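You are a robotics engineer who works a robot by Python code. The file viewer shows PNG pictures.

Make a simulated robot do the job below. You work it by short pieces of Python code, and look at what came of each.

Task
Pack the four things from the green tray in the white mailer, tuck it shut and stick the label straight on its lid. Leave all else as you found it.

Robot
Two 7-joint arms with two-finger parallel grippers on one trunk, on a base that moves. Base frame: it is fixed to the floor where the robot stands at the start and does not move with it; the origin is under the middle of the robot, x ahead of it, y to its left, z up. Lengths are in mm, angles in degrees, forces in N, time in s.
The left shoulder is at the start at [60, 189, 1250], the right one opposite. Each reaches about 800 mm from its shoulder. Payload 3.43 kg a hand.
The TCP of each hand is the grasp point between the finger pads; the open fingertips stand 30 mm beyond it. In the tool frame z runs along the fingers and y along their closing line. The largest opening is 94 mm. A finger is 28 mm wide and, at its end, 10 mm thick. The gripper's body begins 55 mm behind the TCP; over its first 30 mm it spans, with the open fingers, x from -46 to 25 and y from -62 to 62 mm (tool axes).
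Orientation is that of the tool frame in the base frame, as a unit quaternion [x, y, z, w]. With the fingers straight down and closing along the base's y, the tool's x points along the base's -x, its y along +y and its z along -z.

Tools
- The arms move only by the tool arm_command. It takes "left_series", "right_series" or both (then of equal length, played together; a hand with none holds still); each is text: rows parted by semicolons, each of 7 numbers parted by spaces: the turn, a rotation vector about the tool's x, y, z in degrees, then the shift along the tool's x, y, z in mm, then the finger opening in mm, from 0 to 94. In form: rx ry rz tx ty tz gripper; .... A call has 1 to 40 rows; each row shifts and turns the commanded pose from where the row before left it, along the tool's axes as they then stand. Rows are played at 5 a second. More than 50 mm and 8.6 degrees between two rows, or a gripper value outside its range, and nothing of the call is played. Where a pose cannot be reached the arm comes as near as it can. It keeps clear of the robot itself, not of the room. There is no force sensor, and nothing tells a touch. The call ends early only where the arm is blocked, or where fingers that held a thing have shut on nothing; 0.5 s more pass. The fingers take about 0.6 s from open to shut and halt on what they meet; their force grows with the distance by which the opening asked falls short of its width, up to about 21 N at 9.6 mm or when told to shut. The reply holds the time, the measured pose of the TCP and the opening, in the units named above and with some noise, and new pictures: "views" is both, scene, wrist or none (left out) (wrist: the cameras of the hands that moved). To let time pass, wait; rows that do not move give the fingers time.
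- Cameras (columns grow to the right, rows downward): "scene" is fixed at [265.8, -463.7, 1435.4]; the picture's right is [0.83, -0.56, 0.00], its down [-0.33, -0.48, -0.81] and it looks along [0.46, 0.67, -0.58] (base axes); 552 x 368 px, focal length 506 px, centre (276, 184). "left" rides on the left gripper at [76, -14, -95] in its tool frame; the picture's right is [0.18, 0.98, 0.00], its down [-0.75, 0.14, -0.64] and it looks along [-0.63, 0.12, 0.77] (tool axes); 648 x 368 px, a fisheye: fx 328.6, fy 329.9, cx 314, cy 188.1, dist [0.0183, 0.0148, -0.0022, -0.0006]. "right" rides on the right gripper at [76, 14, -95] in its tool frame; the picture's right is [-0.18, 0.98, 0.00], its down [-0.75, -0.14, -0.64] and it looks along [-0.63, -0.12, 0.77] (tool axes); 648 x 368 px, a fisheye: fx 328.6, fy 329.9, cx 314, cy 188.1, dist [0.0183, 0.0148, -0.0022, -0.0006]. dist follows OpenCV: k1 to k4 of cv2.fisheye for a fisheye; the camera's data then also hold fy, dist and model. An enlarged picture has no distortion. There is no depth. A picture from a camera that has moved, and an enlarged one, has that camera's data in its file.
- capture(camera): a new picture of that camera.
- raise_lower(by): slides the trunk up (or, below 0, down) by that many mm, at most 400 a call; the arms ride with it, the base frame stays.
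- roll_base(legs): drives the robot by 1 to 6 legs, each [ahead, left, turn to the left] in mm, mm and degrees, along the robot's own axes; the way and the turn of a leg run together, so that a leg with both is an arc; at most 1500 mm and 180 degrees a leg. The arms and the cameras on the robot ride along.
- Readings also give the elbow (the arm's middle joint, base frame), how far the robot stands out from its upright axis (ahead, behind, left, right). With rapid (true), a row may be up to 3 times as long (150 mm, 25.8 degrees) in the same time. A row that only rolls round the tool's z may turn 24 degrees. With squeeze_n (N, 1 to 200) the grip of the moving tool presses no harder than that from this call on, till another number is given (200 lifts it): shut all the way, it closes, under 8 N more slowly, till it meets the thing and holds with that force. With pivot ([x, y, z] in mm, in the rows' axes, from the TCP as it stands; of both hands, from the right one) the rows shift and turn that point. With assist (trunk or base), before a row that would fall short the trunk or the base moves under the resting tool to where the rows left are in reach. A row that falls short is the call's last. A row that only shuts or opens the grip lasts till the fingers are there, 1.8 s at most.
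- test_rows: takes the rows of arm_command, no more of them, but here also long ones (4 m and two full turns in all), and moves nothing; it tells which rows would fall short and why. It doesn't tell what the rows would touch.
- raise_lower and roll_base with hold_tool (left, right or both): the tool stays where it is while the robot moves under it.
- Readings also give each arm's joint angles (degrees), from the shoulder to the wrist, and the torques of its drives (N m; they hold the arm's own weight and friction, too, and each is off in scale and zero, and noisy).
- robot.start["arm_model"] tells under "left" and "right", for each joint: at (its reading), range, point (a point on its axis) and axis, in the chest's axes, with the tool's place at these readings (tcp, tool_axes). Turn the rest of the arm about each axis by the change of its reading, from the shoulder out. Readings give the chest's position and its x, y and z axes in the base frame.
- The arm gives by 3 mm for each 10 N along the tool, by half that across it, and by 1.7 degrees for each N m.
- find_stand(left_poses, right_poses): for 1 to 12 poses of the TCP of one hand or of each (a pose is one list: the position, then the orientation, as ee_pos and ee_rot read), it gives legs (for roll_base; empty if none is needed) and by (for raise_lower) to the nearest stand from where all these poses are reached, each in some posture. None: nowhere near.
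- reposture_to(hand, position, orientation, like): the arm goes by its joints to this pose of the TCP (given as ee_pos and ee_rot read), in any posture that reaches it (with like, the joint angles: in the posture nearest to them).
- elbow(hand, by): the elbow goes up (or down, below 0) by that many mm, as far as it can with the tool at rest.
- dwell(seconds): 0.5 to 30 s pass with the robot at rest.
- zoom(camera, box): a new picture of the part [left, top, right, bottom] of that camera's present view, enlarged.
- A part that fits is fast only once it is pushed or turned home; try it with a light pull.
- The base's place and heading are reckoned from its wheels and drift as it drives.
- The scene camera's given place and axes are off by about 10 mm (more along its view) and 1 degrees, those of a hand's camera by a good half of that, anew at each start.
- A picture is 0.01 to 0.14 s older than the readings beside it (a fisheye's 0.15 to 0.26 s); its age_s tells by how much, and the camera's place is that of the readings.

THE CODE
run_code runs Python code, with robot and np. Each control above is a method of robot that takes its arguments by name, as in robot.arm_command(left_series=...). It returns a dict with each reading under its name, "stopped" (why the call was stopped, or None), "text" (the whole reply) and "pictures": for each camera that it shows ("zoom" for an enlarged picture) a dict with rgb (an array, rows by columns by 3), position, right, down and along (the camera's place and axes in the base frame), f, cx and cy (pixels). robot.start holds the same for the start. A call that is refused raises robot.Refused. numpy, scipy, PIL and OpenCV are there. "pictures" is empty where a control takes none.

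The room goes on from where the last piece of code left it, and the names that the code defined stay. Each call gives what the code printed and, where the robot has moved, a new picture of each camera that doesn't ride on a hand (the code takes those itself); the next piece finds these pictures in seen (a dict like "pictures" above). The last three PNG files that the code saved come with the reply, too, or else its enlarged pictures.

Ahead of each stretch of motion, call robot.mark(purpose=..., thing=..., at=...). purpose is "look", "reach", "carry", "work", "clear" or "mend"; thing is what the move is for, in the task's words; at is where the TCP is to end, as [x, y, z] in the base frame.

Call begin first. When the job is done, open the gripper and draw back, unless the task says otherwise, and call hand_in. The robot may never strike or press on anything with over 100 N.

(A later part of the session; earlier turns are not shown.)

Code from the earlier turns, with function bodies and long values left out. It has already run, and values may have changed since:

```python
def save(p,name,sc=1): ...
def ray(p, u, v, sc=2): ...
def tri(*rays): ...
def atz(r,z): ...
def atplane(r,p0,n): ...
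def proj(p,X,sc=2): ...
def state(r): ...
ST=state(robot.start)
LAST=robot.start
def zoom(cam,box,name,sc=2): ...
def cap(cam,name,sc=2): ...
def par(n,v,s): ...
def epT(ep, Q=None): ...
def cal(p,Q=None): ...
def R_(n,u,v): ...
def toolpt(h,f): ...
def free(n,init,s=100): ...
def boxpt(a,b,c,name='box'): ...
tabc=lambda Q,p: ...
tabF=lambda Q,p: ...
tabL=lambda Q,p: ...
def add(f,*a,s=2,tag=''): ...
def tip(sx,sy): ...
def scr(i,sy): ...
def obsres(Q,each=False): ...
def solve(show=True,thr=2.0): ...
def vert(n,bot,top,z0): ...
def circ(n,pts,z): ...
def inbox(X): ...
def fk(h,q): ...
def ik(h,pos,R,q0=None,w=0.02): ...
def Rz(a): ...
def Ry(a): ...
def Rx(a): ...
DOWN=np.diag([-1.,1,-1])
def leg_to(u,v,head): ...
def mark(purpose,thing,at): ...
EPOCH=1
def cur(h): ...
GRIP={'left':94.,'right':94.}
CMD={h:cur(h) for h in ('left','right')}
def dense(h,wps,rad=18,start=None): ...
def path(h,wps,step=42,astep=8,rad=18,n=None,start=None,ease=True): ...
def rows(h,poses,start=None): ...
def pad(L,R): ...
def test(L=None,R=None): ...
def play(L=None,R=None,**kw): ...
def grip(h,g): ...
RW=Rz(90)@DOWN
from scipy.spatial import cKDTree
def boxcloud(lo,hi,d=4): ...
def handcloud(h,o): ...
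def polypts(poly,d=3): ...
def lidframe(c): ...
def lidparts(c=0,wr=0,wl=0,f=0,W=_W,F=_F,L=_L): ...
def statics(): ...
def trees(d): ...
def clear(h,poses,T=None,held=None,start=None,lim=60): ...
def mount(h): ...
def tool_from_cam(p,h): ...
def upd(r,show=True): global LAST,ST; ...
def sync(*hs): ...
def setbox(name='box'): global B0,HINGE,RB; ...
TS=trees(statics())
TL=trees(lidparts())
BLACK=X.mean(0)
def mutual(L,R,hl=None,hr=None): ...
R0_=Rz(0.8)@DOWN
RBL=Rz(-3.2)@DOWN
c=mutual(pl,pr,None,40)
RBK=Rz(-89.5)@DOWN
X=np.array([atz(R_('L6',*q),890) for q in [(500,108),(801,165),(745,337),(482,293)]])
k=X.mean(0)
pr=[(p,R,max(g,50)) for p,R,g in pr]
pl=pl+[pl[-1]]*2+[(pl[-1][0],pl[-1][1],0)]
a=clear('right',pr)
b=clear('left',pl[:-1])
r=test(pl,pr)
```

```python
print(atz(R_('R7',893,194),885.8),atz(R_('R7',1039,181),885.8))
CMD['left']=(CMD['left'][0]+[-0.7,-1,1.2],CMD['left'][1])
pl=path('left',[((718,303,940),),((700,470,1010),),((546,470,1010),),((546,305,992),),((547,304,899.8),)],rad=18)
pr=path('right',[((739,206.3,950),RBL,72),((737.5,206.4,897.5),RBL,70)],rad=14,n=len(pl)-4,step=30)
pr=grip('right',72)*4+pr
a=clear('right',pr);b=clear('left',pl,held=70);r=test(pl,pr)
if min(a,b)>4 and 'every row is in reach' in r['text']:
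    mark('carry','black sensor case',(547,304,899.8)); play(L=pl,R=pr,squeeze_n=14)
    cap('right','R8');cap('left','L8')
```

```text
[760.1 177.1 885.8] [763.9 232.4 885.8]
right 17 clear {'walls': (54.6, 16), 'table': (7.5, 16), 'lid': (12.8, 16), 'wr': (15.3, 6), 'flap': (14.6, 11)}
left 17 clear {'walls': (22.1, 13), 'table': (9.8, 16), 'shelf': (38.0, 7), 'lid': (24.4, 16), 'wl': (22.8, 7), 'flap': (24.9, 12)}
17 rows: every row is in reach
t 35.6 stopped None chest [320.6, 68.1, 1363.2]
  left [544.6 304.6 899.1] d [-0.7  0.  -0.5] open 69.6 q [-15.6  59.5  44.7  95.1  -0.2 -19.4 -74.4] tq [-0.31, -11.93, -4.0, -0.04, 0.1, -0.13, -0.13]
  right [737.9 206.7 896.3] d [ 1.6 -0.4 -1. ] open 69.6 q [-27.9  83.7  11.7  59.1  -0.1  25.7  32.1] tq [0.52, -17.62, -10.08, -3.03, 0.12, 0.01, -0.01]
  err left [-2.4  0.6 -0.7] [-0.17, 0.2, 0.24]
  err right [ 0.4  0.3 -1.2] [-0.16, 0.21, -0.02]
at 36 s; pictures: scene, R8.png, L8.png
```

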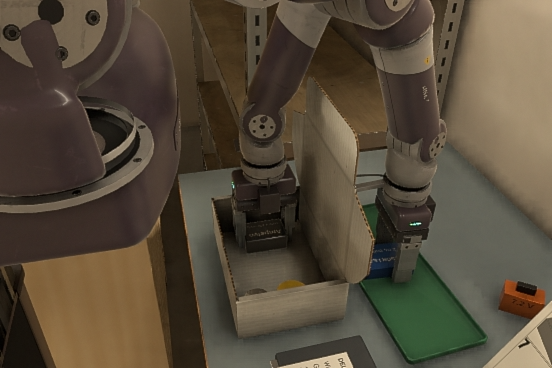

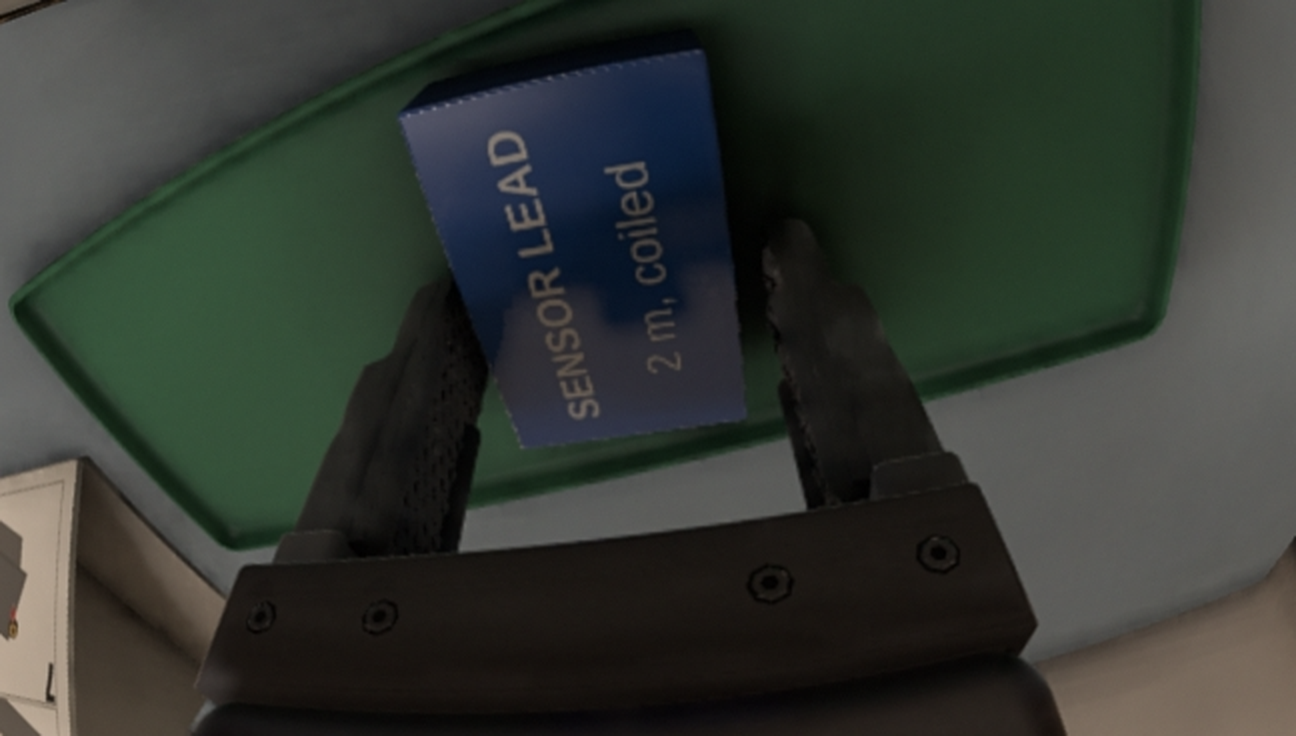

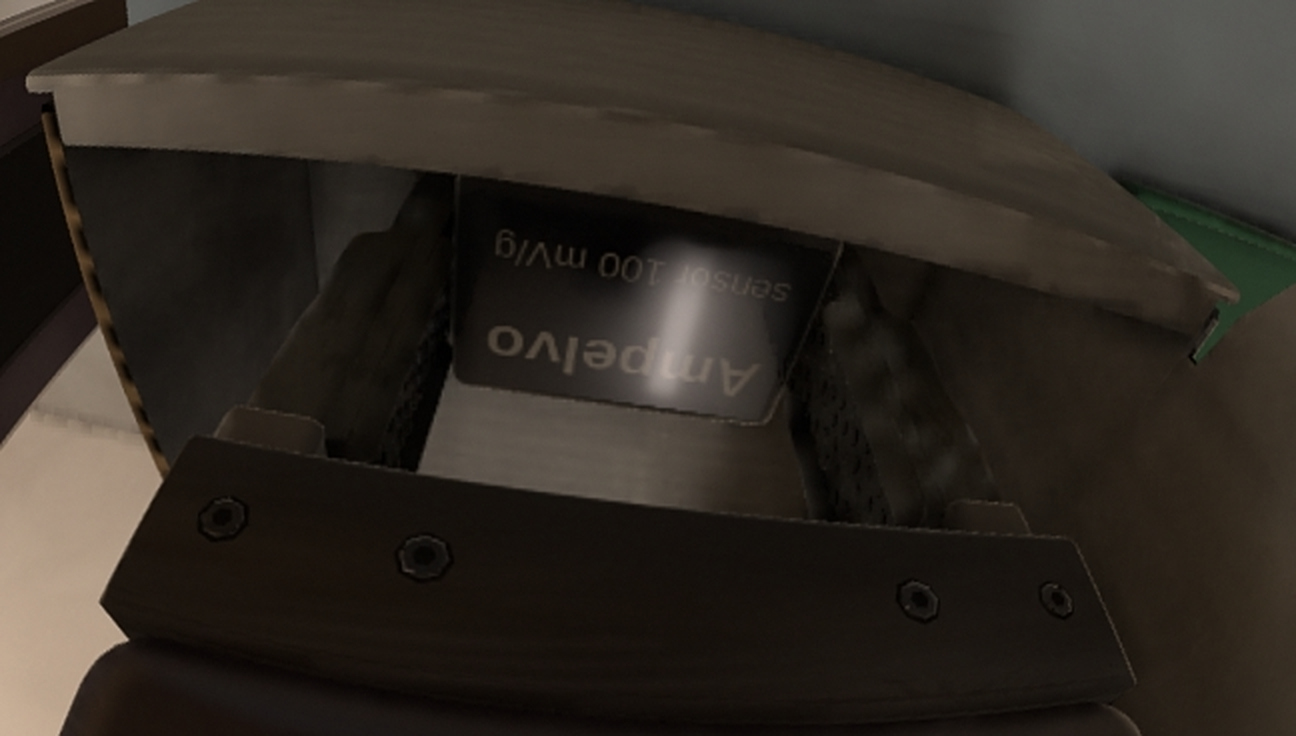

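```python
def wingpose(h,th,c=0,w=34,s=118,al=20,back=0,n=0):
    sg=1 if h=='left' else -1; t=np.radians(th); a=np.radians(al); Rl=lidframe(c)
    wv=np.array([-np.sin(t),sg*np.cos(t),0]); sv=np.array([0,0,1.]); nv=np.array([np.cos(t),sg*np.sin(t),0])
    z=-np.cos(a)*sv-np.sin(a)*wv; x=np.cos(a)*wv-np.sin(a)*sv
    tip_=np.array([0,sg*108.5,0])+w*wv+s*sv+n*nv
    return HINGE+Rl@(tip_-(30+back)*z), Rl@np.stack([x,np.cross(z,x),z],1)
mark('reach','blue sensor lead box',CMD['right'][0]); play(L=grip('left',80),R=grip('right',0),squeeze_n=14)
assert 49<ST['right'][2]<58
pL,RL=wingpose('left',0,back=55)
pl=path('left',[((546,305,975),None,80),((548,400,1130),RL,50),(pL,RL,40)],rad=20)
pr=path('right',[((741,206.4,960),),((738,210,1218),),((553,233,1218),R0_),((553,235.5,985),)],rad=22)
a=clear('right',pr,held=54);b=clear('left',pl);r=test(pl,pr)
blue=boxcloud((-27,-28,10),(60,28,34)); print('blue clr',min(TL['flap'].query(p+blue@R.T)[0].min() for p,R,g in pr))
if min(a,b)>4 and 'every row is in reach' in r['text']:
    mark('carry','blue sensor lead box',(556,235.5,897.5)); play(L=pl,R=pr)
    cap('right','R9');cap('left','L9');zoom('right',[150,0,500,220],'r9')
```

```text
t 36.6 stopped None chest [320.6, 68.4, 1363.2]
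  left [544.5 304.5 899.3] d [-0.7  0.1 -0.6] open 79.6 q [-15.6  59.5  44.7  95.2  -0.3 -19.3 -74.3] tq [-0.25, -11.3, -3.66, -0.5, 0.0, -0.24, -0.07]
  right [736.1 206.7 898. ] d [-0.2  0.   0.6] open 54.1 q [-28.   83.5  11.9  59.3  -0.6  25.3  32.8] tq [0.63, -17.65, -9.84, -2.89, 0.13, 0.09, -0.02]
  err left [-2.5  0.5 -0.5] [-0.2, 0.26, 0.25]
  err right [-1.4  0.3  0.5] [-0.26, -0.02, -0.02]
right 19 clear {'walls': (57.7, 18), 'table': (15.8, 0), 'lid': (13.3, 0), 'flap': (15.3, 4)}
left 10 clear {'walls': (18.5, 0), 'table': (17.7, 0), 'lid': (19.5, 0), 'wl': (23.7, 3), 'flap': (23.8, 4)}
19 rows: every row is in reach
blue clr 31.37518303194974
t 40.8 stopped None chest [322.1, 68.4, 1361.7]
  left [ 620.1  409.3 1132.8] d [ 0.1 -1.2 -0.6] open 40.4 q [  20.8   43.9   -9.1  134.9 -131.5  -25.3   22.2] tq [-0.2, -11.12, -5.36, -3.15, 0.03, -0.66, -0.07]
  right [552.2 236.3 984.6] d [-0.8 -1.1 -0.2] open 54.0 q [-48.   48.5  32.1  95.8  -2.3   3.4  50.3] tq [0.67, -14.47, -8.24, -1.41, 0.11, 0.02, -0.01]
  err left [ 0.1  0.5 -0.7] [-0.13, -0.16, -0.02]
  err right [-0.8  0.8 -0.4] [-0.1, -0.12, 0.09]
at 41 s; pictures: scene, R9.png, L9.png, r9.png
```

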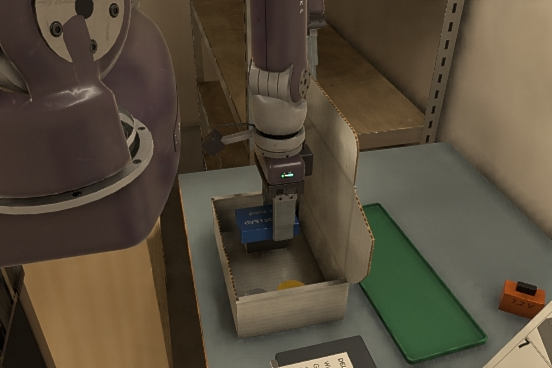

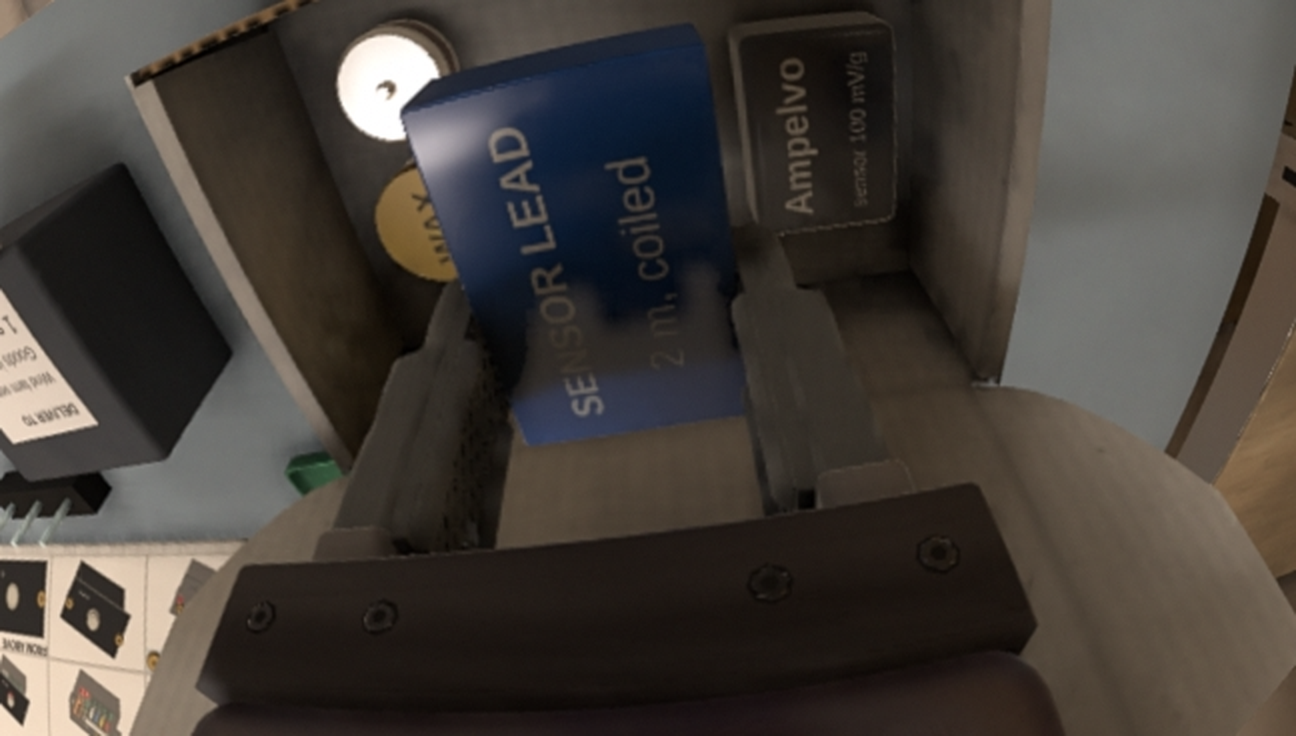

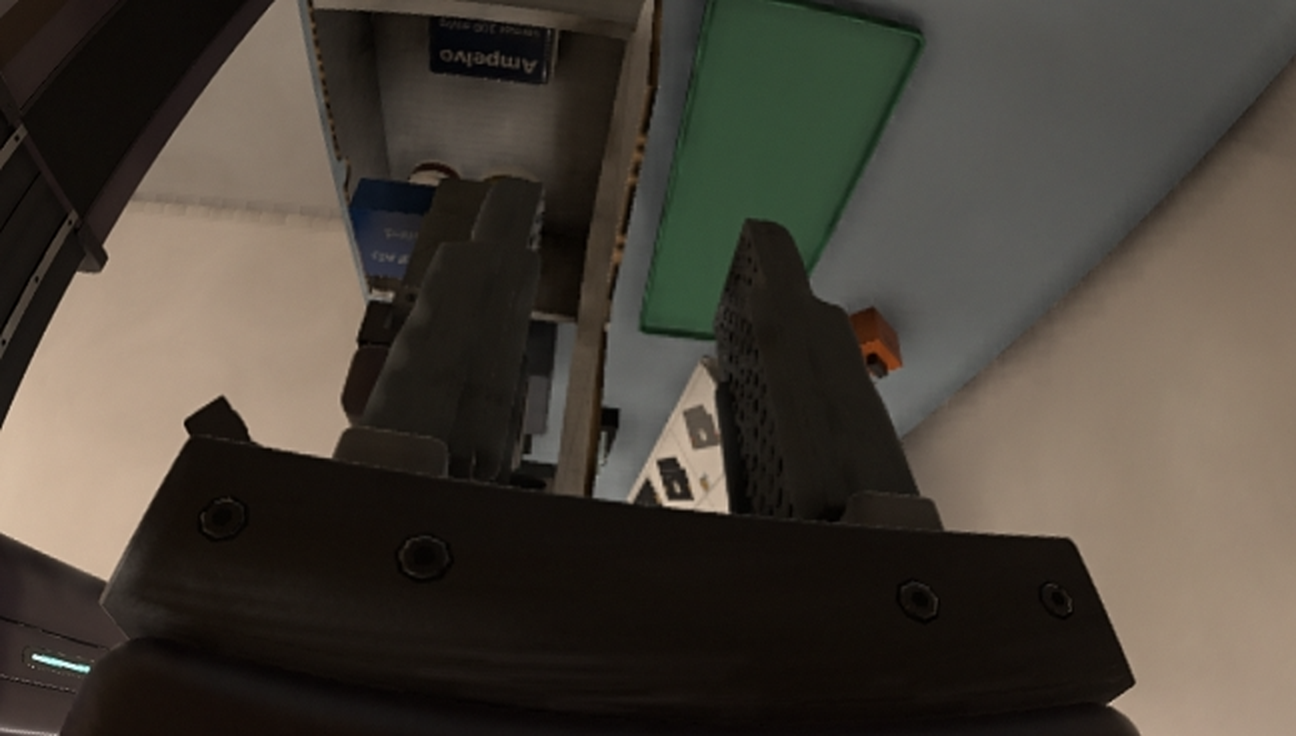

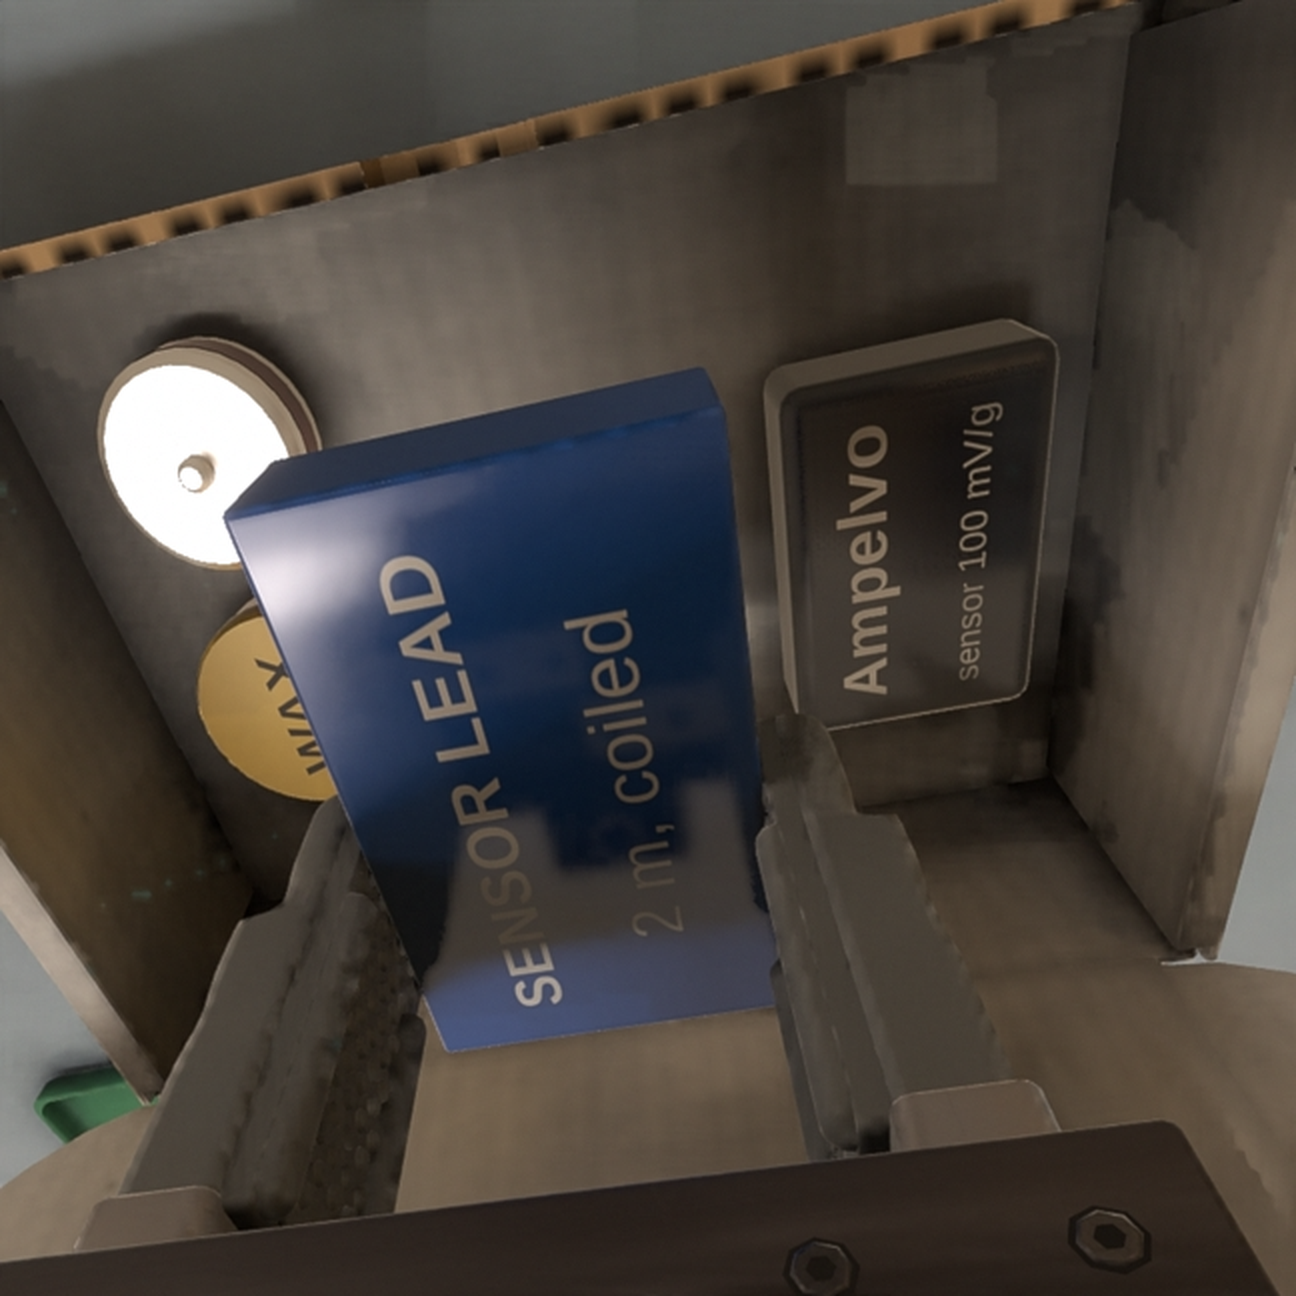

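```python
print('black',[atz(R_('r9',*q),890) for q in [(780,395),(1058,335),(1025,697),(800,715)]],'wax',circ('r9',[(199,700),(215,645),(255,615),(225,760),(280,793),(325,800)],885))
pr=path('right',[((557,235,945),),((558,235,898),)],rad=8,step=30)
mark('carry','blue sensor lead box',(558,235,898)); play(R=pr+[(pr[-1][0],pr[-1][1],0)])
mark('clear','blue sensor lead box',(555,235,990)); play(R=grip('right',61))
cap('right','R10');zoom('left',[130,0,450,200],'l10')
```

```text
black [array([510.7, 279.2, 890. ]), array([509.9, 326.2, 890. ]), array([577.1, 327.3, 890. ]), array([572.8, 279.9, 890. ])] wax (array([555.6, 172.8]), np.float64(44.403505723520695))
t 42.1 stopped None chest [322.3, 68.4, 1361.7]
  left [ 620.2  409.5 1132.7] d [ 0.1 -1.1 -0.7] open 40.4 q [  20.8   43.9   -9.1  134.9 -131.5  -25.3   22.3] tq [-0.41, -11.1, -5.27, -2.94, 0.04, -0.69, -0.07]
  right [557.9 235.7 896.5] d [-0.  -0.1 -0.1] open 54.0 q [-47.1  64.6  33.7  80.4  -5.    1.1  52. ] tq [0.6, -15.1, -7.72, -1.33, -0.01, 0.01, 0.06]
  err right [-0.1  0.7 -1.5] [-0.26, 0.05, 0.2]
t 42.6 stopped None chest [322.1, 68.5, 1361.7]
  left [ 620.2  409.5 1132.8] d [ 0.1 -1.1 -0.6] open 40.4 q [  20.8   43.9   -9.1  134.9 -131.5  -25.3   22.3] tq [-0.59, -11.35, -5.27, -2.95, 0.06, -0.62, -0.1]
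  right [557.9 236.1 898. ] d [-0.1 -0.6 -0.9] open 60.9 q [-47.2  64.7  33.4  80.7  -4.6   1.2  51.8] tq [0.41, -14.04, -7.93, -1.33, 0.09, 0.07, -0.02]
  err right [-0.1  1.1  0. ] [-0.25, 0.03, 0.15]
at 43 s; pictures: scene, R10.png, l10.png
```

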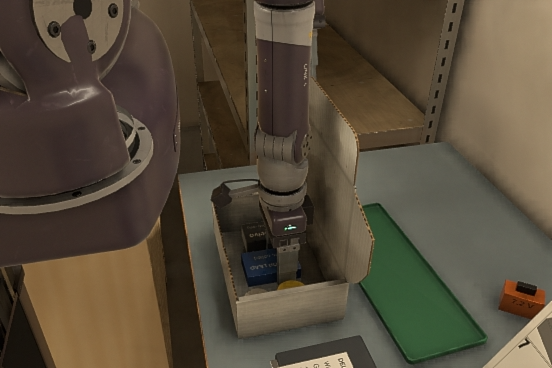

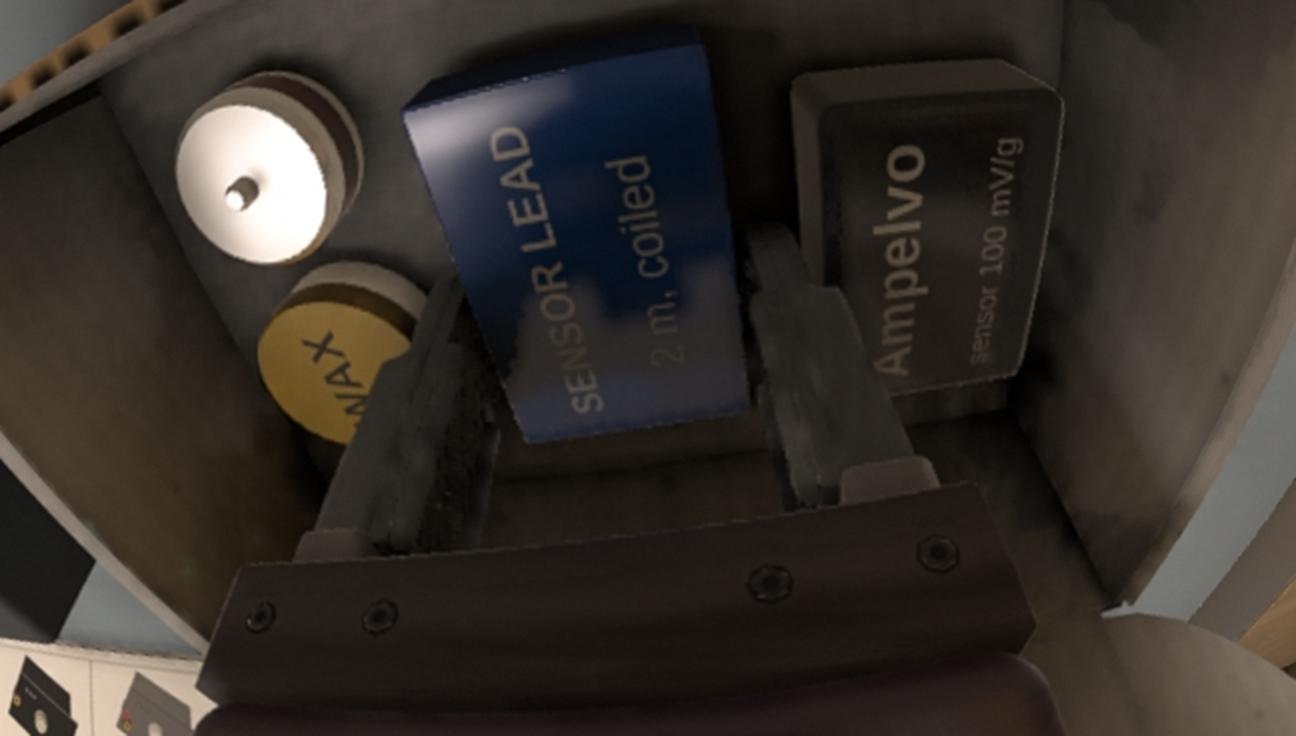

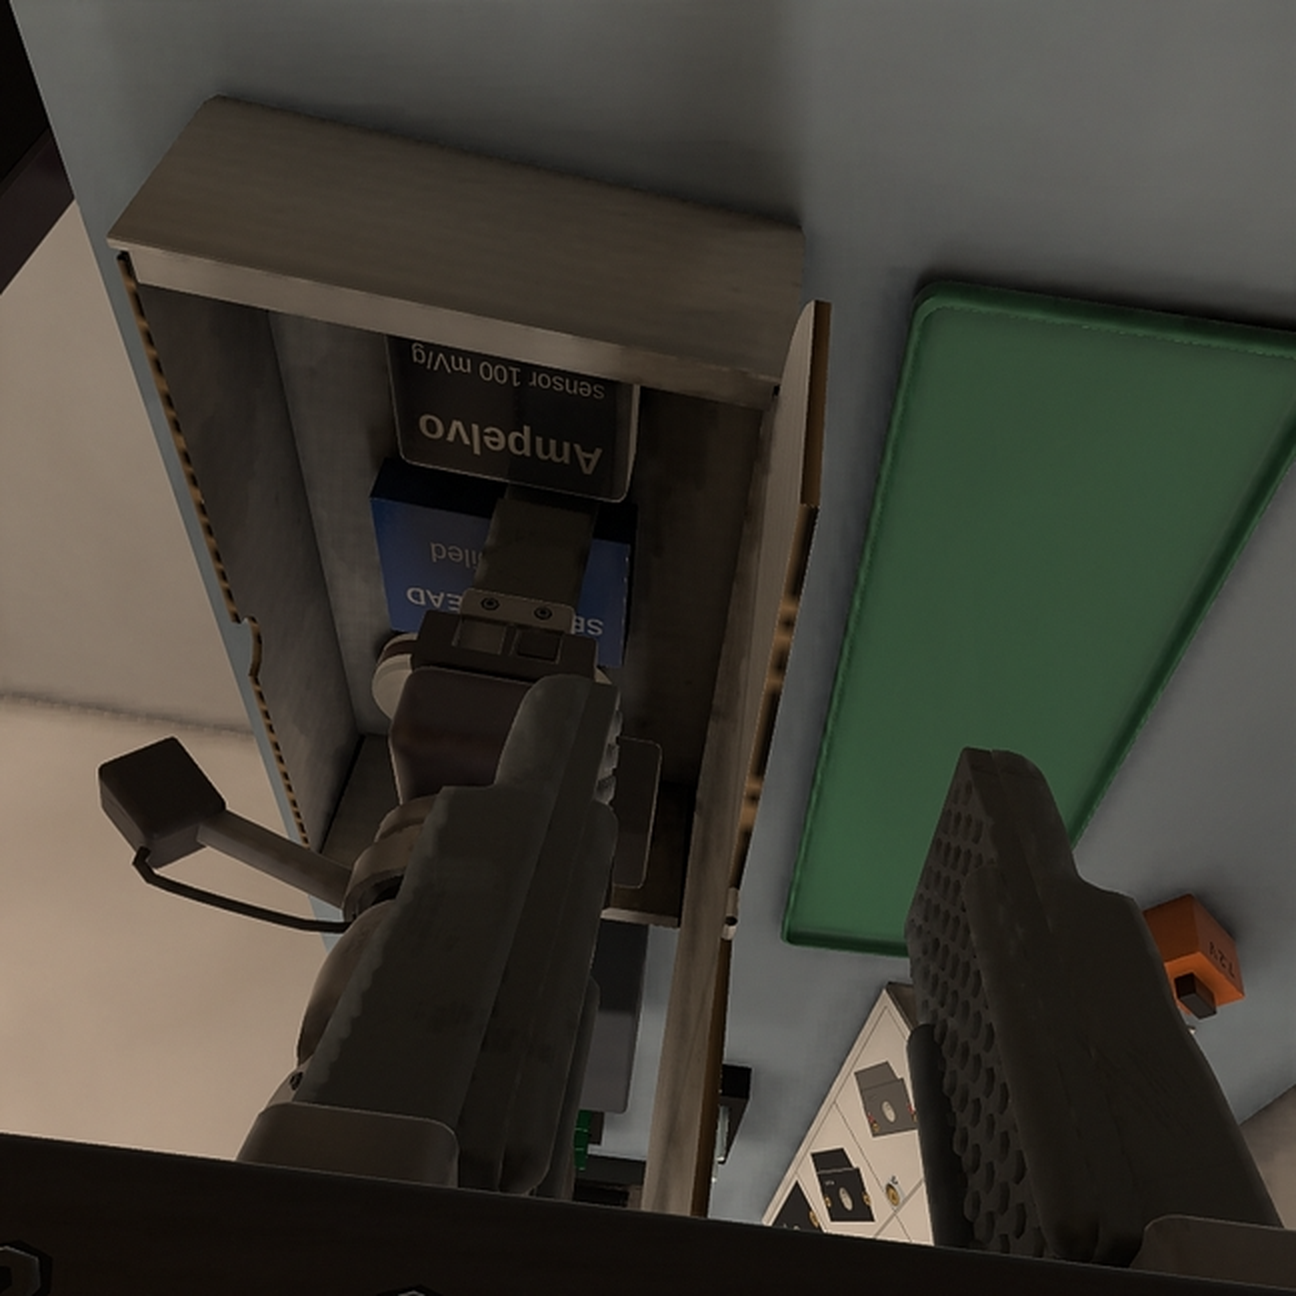

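```python
def chest():
    A,b=epT(EPOCH); return A@np.array(LAST['chest position'])+b, A@np.array(LAST['chest axes']).T
def sim(h,seq,q=None,every=1,show=True):
    q=np.array(LAST[h+'_joint angles']) if q is None else q
    for i,(p,R,cp,cR,tag) in enumerate(seq):
        q,e=ik(h,cR.T@(p-cp),cR.T@R,q,w=0.1)
        if show and (tag or e>1): print('  ',h,tag,q,round(e,1),'elbow',cp+cR@fk(h,q)[2][3])
    return q
cp,cR=chest();print(cp)
pR,RR=wingpose('right',0,back=55)
pr=path('right',[((556,235,965),None,61),((545,110,1090),Rz(60)@DOWN,50),((580,66,1138),RR,40),(pR,RR,40)],rad=18)
clear('right',pr)
for du in (-220,):
  for h in ('left','right'):
    seq=[(p,R,cp,cR,'') for p,R,g in pr] if h=='right' else []
    p,R=wingpose(h,0,back=55)
    seq+=[(p,R,cp+[x,0,0],cR,'base%d'%x if i%5==0 else '') for i,x in enumerate(np.linspace(0,du,11))]
    c2=cp+[du,0,0]
    seq+=[(*wingpose(h,0,back=b),c2,cR,'') for b in (40,20)]
    seq+=[(*wingpose(h,t),c2,cR,'th%d'%t if t%24==0 else '') for t in range(0,97,8)]
    seq+=[(*wingpose(h,96,c),c2,cR,'c%d'%c if c%10==0 else '') for c in range(5,61,5)]
    sim(h,seq)
```

```text
[ 271.9  174.4 1362.3]
right 16 clear {'walls': (37.8, 0), 'table': (16.2, 0), 'lid': (14.1, 3), 'wr': (29.3, 6), 'flap': (14.1, 3)}
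   left base0 [  20.7   44.2   -9.2  134.5 -132.3  -25.5   23.3] 0.0 elbow [ 541.4  448.7 1585.8]
   left base-110 [  15.1   55.5  -14.8  111.4 -147.6  -37.8   47.2] 0.1 elbow [ 468.1  436.  1549.2]
   left base-220 [  11.8   72.4  -19.9   78.8 -156.1  -55.3   63.2] 0.1 elbow [ 398.4  429.5 1478.9]
   left th0 [   9.8   77.6  -18.2   76.9 -154.1  -50.1   62.2] 0.0 elbow [ 411.3  421.2 1446.6]
   left th24 [   9.6   69.3  -15.3   93.  -143.1  -33.3   73.1] 0.1 elbow [ 399.8  418.  1482.8]
   left th48 [   6.8   63.5  -12.7  104.5 -126.2  -18.5   80.6] 0.1 elbow [ 391.9  402.3 1505.9]
   left th72 [  1.4  59.9 -10.2 110.4 -98.8  -6.5  80.4] 0.6 elbow [ 388.1  375.1 1517.5]
   left  [ -0.8  56.7  -4.4 108.3 -88.3  -3.   79.6] 1.1 elbow [ 386.9  364.4 1518.7]
   left th96 [ -5.4  49.9   8.9 100.8 -80.9   4.   91.5] 0.2 elbow [ 382.   342.5 1516.4]
   left  [ -5.8  25.6  55.1  75.  -90.5   4.6 101.3] 1.3 elbow [ 337.6  344.2 1496.3]
   left c10 [ -6.3  10.5  84.3  56.3 -96.1   5.3 107.1] 0.6 elbow [ 290.8  346.7 1470.1]
   left  [  -7.1    5.    95.    52.4 -134.6    9.2  146.3] 2.3 elbow [ 270.6  346.2 1458.4]
   left c20 [  -7.4    5.8   95.    58.5 -159.1   20.   171.5] 0.6 elbow [ 271.7  345.  1456.2]
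   left  [  -9.6    8.3   95.    61.2 -157.7   29.6  172. ] 8.7 elbow [ 274.8  338.1 1448.9]
   left c30 [ -11.9   12.1   95.    62.1 -155.9   38.6  172. ] 17.8 elbow [ 279.   330.4 1437.2]
   left  [ -13.9   17.3   95.    61.3 -154.6   47.   172. ] 27.0 elbow [ 283.6  322.9 1421.2]
   left c40 [ -15.5   23.7   95.    58.7 -154.1   55.   172. ] 35.8 elbow [ 287.7  316.8 1400.8]
   left  [ -16.2   27.1   95.    55.2 -152.9   55.   172. ] 47.5 elbow [ 288.9  314.  1389.7]
   left c50 [ -17.    31.3   95.    50.6 -151.5   55.   172. ] 62.4 elbow [ 289.7  311.1 1375.8]
   left  [ -17.7   36.7   95.    44.5 -150.1   55.   172. ] 78.0 elbow [ 289.4  308.5 1357.9]
   left c60 [ -18.4   44.1   95.    35.5 -148.7   55.   172. ] 93.0 elbow [ 286.7  307.1 1333.4]
   right base0 [  -1.    36.3    3.8  132.3 -108.6  -21.3   21.1] 0.0 elbow [ 556.3   -6.  1589.7]
   right base-110 [  -0.5   50.1   -6.7  111.3 -139.   -31.7   54.1] 0.1 elbow [ 479.4   -7.3 1556.1]
   right base-220 [  -0.2   67.3  -13.7   80.6 -152.8  -48.9   71.6] 0.1 elbow [ 408.1   -8.  1490.2]
   right th0 [  -2.3   73.4  -12.3   77.2 -150.6  -44.5   70.7] 0.0 elbow [ 420.8    3.5 1454. ]
   right th24 [  -3.8   65.4   -8.8   91.7 -139.4  -27.9   82.2] 0.1 elbow [ 408.5   10.4 1486.7]
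   right th48 [  -7.8   60.3   -6.   100.9 -125.   -13.7   93.4] 0.0 elbow [ 397.2   29.8 1505.6]
   right th72 [ -13.8   60.4   -9.   107.2 -119.4   -1.9  115.6] 1.6 elbow [ 387.8   58.3 1513. ]
   right  [ -16.    61.5  -11.3  109.1 -102.1    1.8  107.8] 4.2 elbow [ 384.8   68.7 1513.3]
   right  [-18.3  62.2 -12.1 108.2 -72.8   5.8  88.1] 2.5 elbow [ 382.1   79.8 1511.8]
   right th96 [-20.2  63.  -12.6 106.2 -59.8  10.   84.4] 0.5 elbow [ 380.1   89.5 1509. ]
   right  [-21.7  40.9  30.1  86.6 -89.3  10.8 115. ] 1.7 elbow [ 358.5   88.3 1501.2]
   right c10 [ -23.3   27.5   56.6   72.6 -105.5   13.8  132.3] 0.7 elbow [ 327.6   82.6 1485. ]
   right c20 [ -26.9   15.8   84.    58.5 -125.8   23.4  155.5] 0.2 elbow [ 284.7   76.7 1454. ]
   right c30 [ -31.    16.7   95.    52.7 -136.    37.7  169.9] 0.1 elbow [ 266.2   81.6 1423.7]
   right  [ -34.    21.8   95.    51.1 -135.1   45.3  172. ] 6.4 elbow [ 265.    91.9 1407.5]
   right c40 [ -37.1   28.1   95.    47.  -132.2   51.9  172. ] 14.8 elbow [ 262.1  102.2 1386.8]
   right  [ -38.8   33.6   95.    42.2 -130.3   55.   172. ] 23.7 elbow [ 259.5  107.7 1368.7]
   right c50 [ -39.4   38.    95.    37.2 -129.4   55.   172. ] 38.4 elbow [ 258.1  109.  1353.9]
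   right  [ -39.7   43.6   95.    30.6 -128.9   55.   172. ] 54.0 elbow [ 256.1  108.7 1335.4]
   right c60 [ -39.6   51.6   95.    20.9 -129.1   55.   172. ] 69.0 elbow [ 252.1  104.7 1309.6]
at 43 s; pictures: none, as the robot has not moved
```

```python
AL=30
def wp(h,th,c=0,back=0,**k): return wingpose(h,th,c,back=back,**{'al':AL,'w':31,'s':117,**k})
pR,RR=wp('right',0,back=55)
pr=path('right',[((556,235,965),None,61),((545,110,1085),Rz(60)@DOWN,50),((580,58,1128),RR,40),(pR,RR,40)],rad=18)
clear('right',pr); test(R=pr)
for du in (-205,):
  for h in ('left','right'):
    seq=[(p,R,cp,cR,'') for p,R,g in pr] if h=='right' else []
    p,R=wp(h,0,back=55)
    seq+=[(p,R,cp+[x,0,0],cR,'base%d'%x if i%5==0 else '') for i,x in enumerate(np.linspace(0,du,11))]
    c2=cp+[du,0,0]
    seq+=[(*wp(h,0,back=b),c2,cR,'') for b in (40,20)]
    seq+=[(*wp(h,t),c2,cR,'th%d'%t if t%24==0 else '') for t in range(0,97,4)]
    seq+=[(*wp(h,96,c),c2,cR,'c%d'%c if c%10==0 else '') for c in range(5,61,5)]
    sim(h,seq)
for th,c in [(0,0),(45,0),(96,0),(110,0),(125,0),(96,30),(96,50),(96,55),(96,60)]:
    T={**TS,**trees({k:v for k,v in lidparts(c,th,th).items() if k in('lid','flap')})}
    print(th,c); L=[(*wp('left',th,c),3)];R=[(*wp('right',th,c),3)]
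    clear('left',L,T,start=L[0][:2],lim=40);clear('right',R,T,start=R[0][:2],lim=40);mutual(L,R)
```

```text
right 17 clear {'walls': (37.6, 0), 'table': (16.0, 0), 'lid': (14.1, 3), 'wr': (28.0, 6), 'flap': (14.1, 3)}
17 rows: every row is in reach
   left base0 [  27.6   49.2   -9.   129.5 -130.8  -35.6   15.5] 0.1 elbow [ 546.6  483.  1564. ]
   left base-102 [  21.    59.2  -14.3  108.7 -139.5  -45.7   35.2] 0.1 elbow [ 478.2  465.8 1530.9]
   left base-205 [  16.8   74.1  -19.2   79.3 -146.5  -59.9   52.4] 0.1 elbow [ 410.6  455.8 1467.8]
   left th0 [  13.9   78.6  -17.5   78.4 -143.5  -54.4   50.8] 0.0 elbow [ 423.4  443.1 1439.4]
   left th24 [  14.1   68.8  -13.8   97.9 -122.9  -35.8   49.8] 0.1 elbow [ 410.2  441.1 1481.5]
   left th48 [ 10.8  61.9  -9.8 111.7 -83.  -23.6  33.4] 0.2 elbow [ 403.1  422.1 1506.5]
   left th72 [  3.3  57.   -4.7 118.3 -29.4 -21.6   8.9] 0.1 elbow [ 401.8  384.6 1517.6]
   left th96 [ -6.6  56.5  -4.1 119.2  17.1 -22.   -5.1] 0.1 elbow [ 400.4  336.1 1518.7]
   left c10 [ -7.8  57.6   1.7 125.5  11.4 -44.7   2.9] 0.1 elbow [ 408.6  329.3 1498.1]
   left c20 [ -9.2  62.8   7.8 127.1  10.9 -67.3   6.8] 0.1 elbow [ 421.6  320.2 1454.5]
   left c30 [-10.8  71.1  13.4 123.7  12.4 -87.4  10. ] 0.1 elbow [ 429.1  309.8 1394.1]
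   left c40 [ -12.6   81.3   17.1  116.2   15.2 -103.3   13.1] 0.0 elbow [ 424.6  300.8 1328.5]
   left c50 [ -14.2   92.3   18.3  105.5   18.6 -114.5   15.6] 0.0 elbow [ 409.2  295.6 1267.2]
   left c60 [ -15.2   89.1   47.5   70.    20.1 -115.    13.9] 0.3 elbow [ 357.3  303.3 1225.5]
   right base0 [   7.3   34.4   15.6  124.2 -106.7  -31.3   10.9] 0.0 elbow [ 565.5  -39.6 1569.3]
   right base-102 [   5.7   47.4    4.3  106.1 -126.5  -38.5   37. ] 0.1 elbow [ 493.1  -35.4 1541.2]
   right base-205 [   4.7   63.6   -4.7   80.1 -140.   -51.1   56.9] 0.1 elbow [ 423.8  -33.2 1485.6]
   right th0 [   1.5   69.3   -3.3   77.  -136.5  -46.9   55.4] 0.0 elbow [ 436.   -17.  1451.5]
   right th24 [   0.    58.7    4.    92.5 -111.2  -29.5   51.3] 0.1 elbow [ 421.    -9.2 1487.2]
   right th48 [ -5.3  46.8  19.3  96.3 -67.8 -18.9  34. ] 0.2 elbow [ 401.8   16.1 1503.8]
   right th72 [-14.   33.6  41.5  86.6 -10.4 -11.9   6.9] 0.3 elbow [ 370.1   50.8 1502.2]
   right th96 [-23.3  44.7  22.2  96.6  54.3 -17.4 -27. ] 0.2 elbow [ 375.9   97.5 1505.7]
   right c10 [-27.   40.4  35.   97.4  37.  -34.1  -4.9] 0.1 elbow [ 362.8  110.3 1489.7]
   right c20 [-31.2  42.6  42.6  97.1  34.  -51.9   4.6] 0.1 elbow [ 355.8  128.9 1458. ]
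   right c30 [-35.8  49.1  48.2  92.9  36.2 -68.1  10.6] 0.0 elbow [ 347.3  149.2 1411.6]
   right c40 [-40.2  59.   51.5  84.8  40.8 -81.3  14.8] 0.0 elbow [ 333.6  165.3 1356.1]
   right c50 [-43.8  71.4  51.6  73.9  46.  -91.6  17.1] 0.1 elbow [ 316.1  172.1 1297.2]
   right c60 [-45.9  86.   48.1  61.   49.9 -99.7  16.8] 0.1 elbow [ 298.   166.7 1238.1]
0 0
left 1 clear {'lid': (18.9, 0), 'flap': (33.3, 0)}
right 1 clear {'lid': (18.9, 0), 'flap': (33.3, 0)}
mutual 254.8 0
45 0
left 1 clear {'lid': (18.9, 0), 'flap': (32.1, 0)}
right 1 clear {'lid': (18.9, 0), 'flap': (32.1, 0)}
mutual 219.6 0
96 0
left 1 clear {'lid': (17.6, 0), 'flap': (28.2, 0)}
right 1 clear {'lid': (17.7, 0), 'flap': (28.2, 0)}
mutual 92.9 0
110 0
left 1 clear {'lid': (13.9, 0), 'flap': (24.2, 0)}
right 1 clear {'lid': (13.9, 0), 'flap': (24.2, 0)}
mutual 22.0 0
125 0
left 1 clear {'lid': (9.0, 0), 'flap': (13.8, 0)}
right 1 clear {'lid': (9.0, 0), 'flap': (13.8, 0)}
mutual 0.2 0
96 30
left 1 clear {'lid': (17.6, 0), 'flap': (28.2, 0)}
right 1 clear {'lid': (17.7, 0), 'flap': (28.2, 0)}
mutual 92.9 0
96 50
left 1 clear {'walls': (36.6, 0), 'lid': (17.6, 0), 'flap': (28.2, 0)}
right 1 clear {'walls': (36.6, 0), 'lid': (17.7, 0), 'flap': (28.2, 0)}
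mutual 92.9 0
96 55
left 1 clear {'walls': (26.6, 0), 'lid': (17.6, 0), 'flap': (28.2, 0)}
right 1 clear {'walls': (26.6, 0), 'lid': (17.7, 0), 'flap': (28.2, 0)}
mutual 92.9 0
96 60
left 1 clear {'walls': (16.1, 0), 'table': (34.3, 0), 'lid': (17.6, 0), 'flap': (28.2, 0)}
right 1 clear {'walls': (16.1, 0), 'table': (32.8, 0), 'lid': (17.7, 0), 'flap': (28.2, 0)}
mutual 92.9 0
at 43 s; pictures: scene
```

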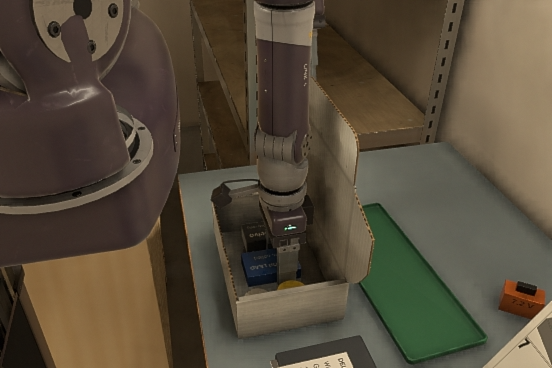

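```python
pL,RL=wp('left',0,back=55)
pl=path('left',[(pL,RL,36)],n=len(pr))
clear('left',pl)
mark('reach','side wings of the mailer lid',wp('right',0)[0]); play(L=pl,R=pr)
cap('left','L11');cap('right','R11');zoom('right',[170,0,490,200],'r11');zoom('left',[130,0,450,200],'l11')
PRE={h:cur(h) for h in CMD}
```

```text
left 17 clear {'shelf': (34.6, 16), 'lid': (50.7, 0), 'wl': (42.4, 16), 'flap': (48.5, 0)}
t 46.5 stopped None chest [319.7, 68.4, 1361.1]
  left [ 618.9  419.8 1125. ] d [-0.1  0.7 -0.4] open 37.1 q [  27.9   46.9   -5.   128.1 -130.4  -35.5   14.6] tq [-0.41, -12.35, -5.69, -2.43, 0.12, -0.79, -0.1]
  right [ 625.7   55.  1125.7] d [ 0.2 -1.4 -1.1] open 39.8 q [   7.3   32.9   17.4  123.2 -108.   -31.6   12.2] tq [-0.17, -11.32, -7.58, -1.92, 0.17, -0.34, -0.01]
  err left [-1.   0.6 -1.2] [0.01, -0.23, -0.11]
  err right [ 0.6 -0.2 -0.5] [0.04, 0.05, 0.34]
at 46 s; pictures: scene, R11.png, r11.png, l11.png
```

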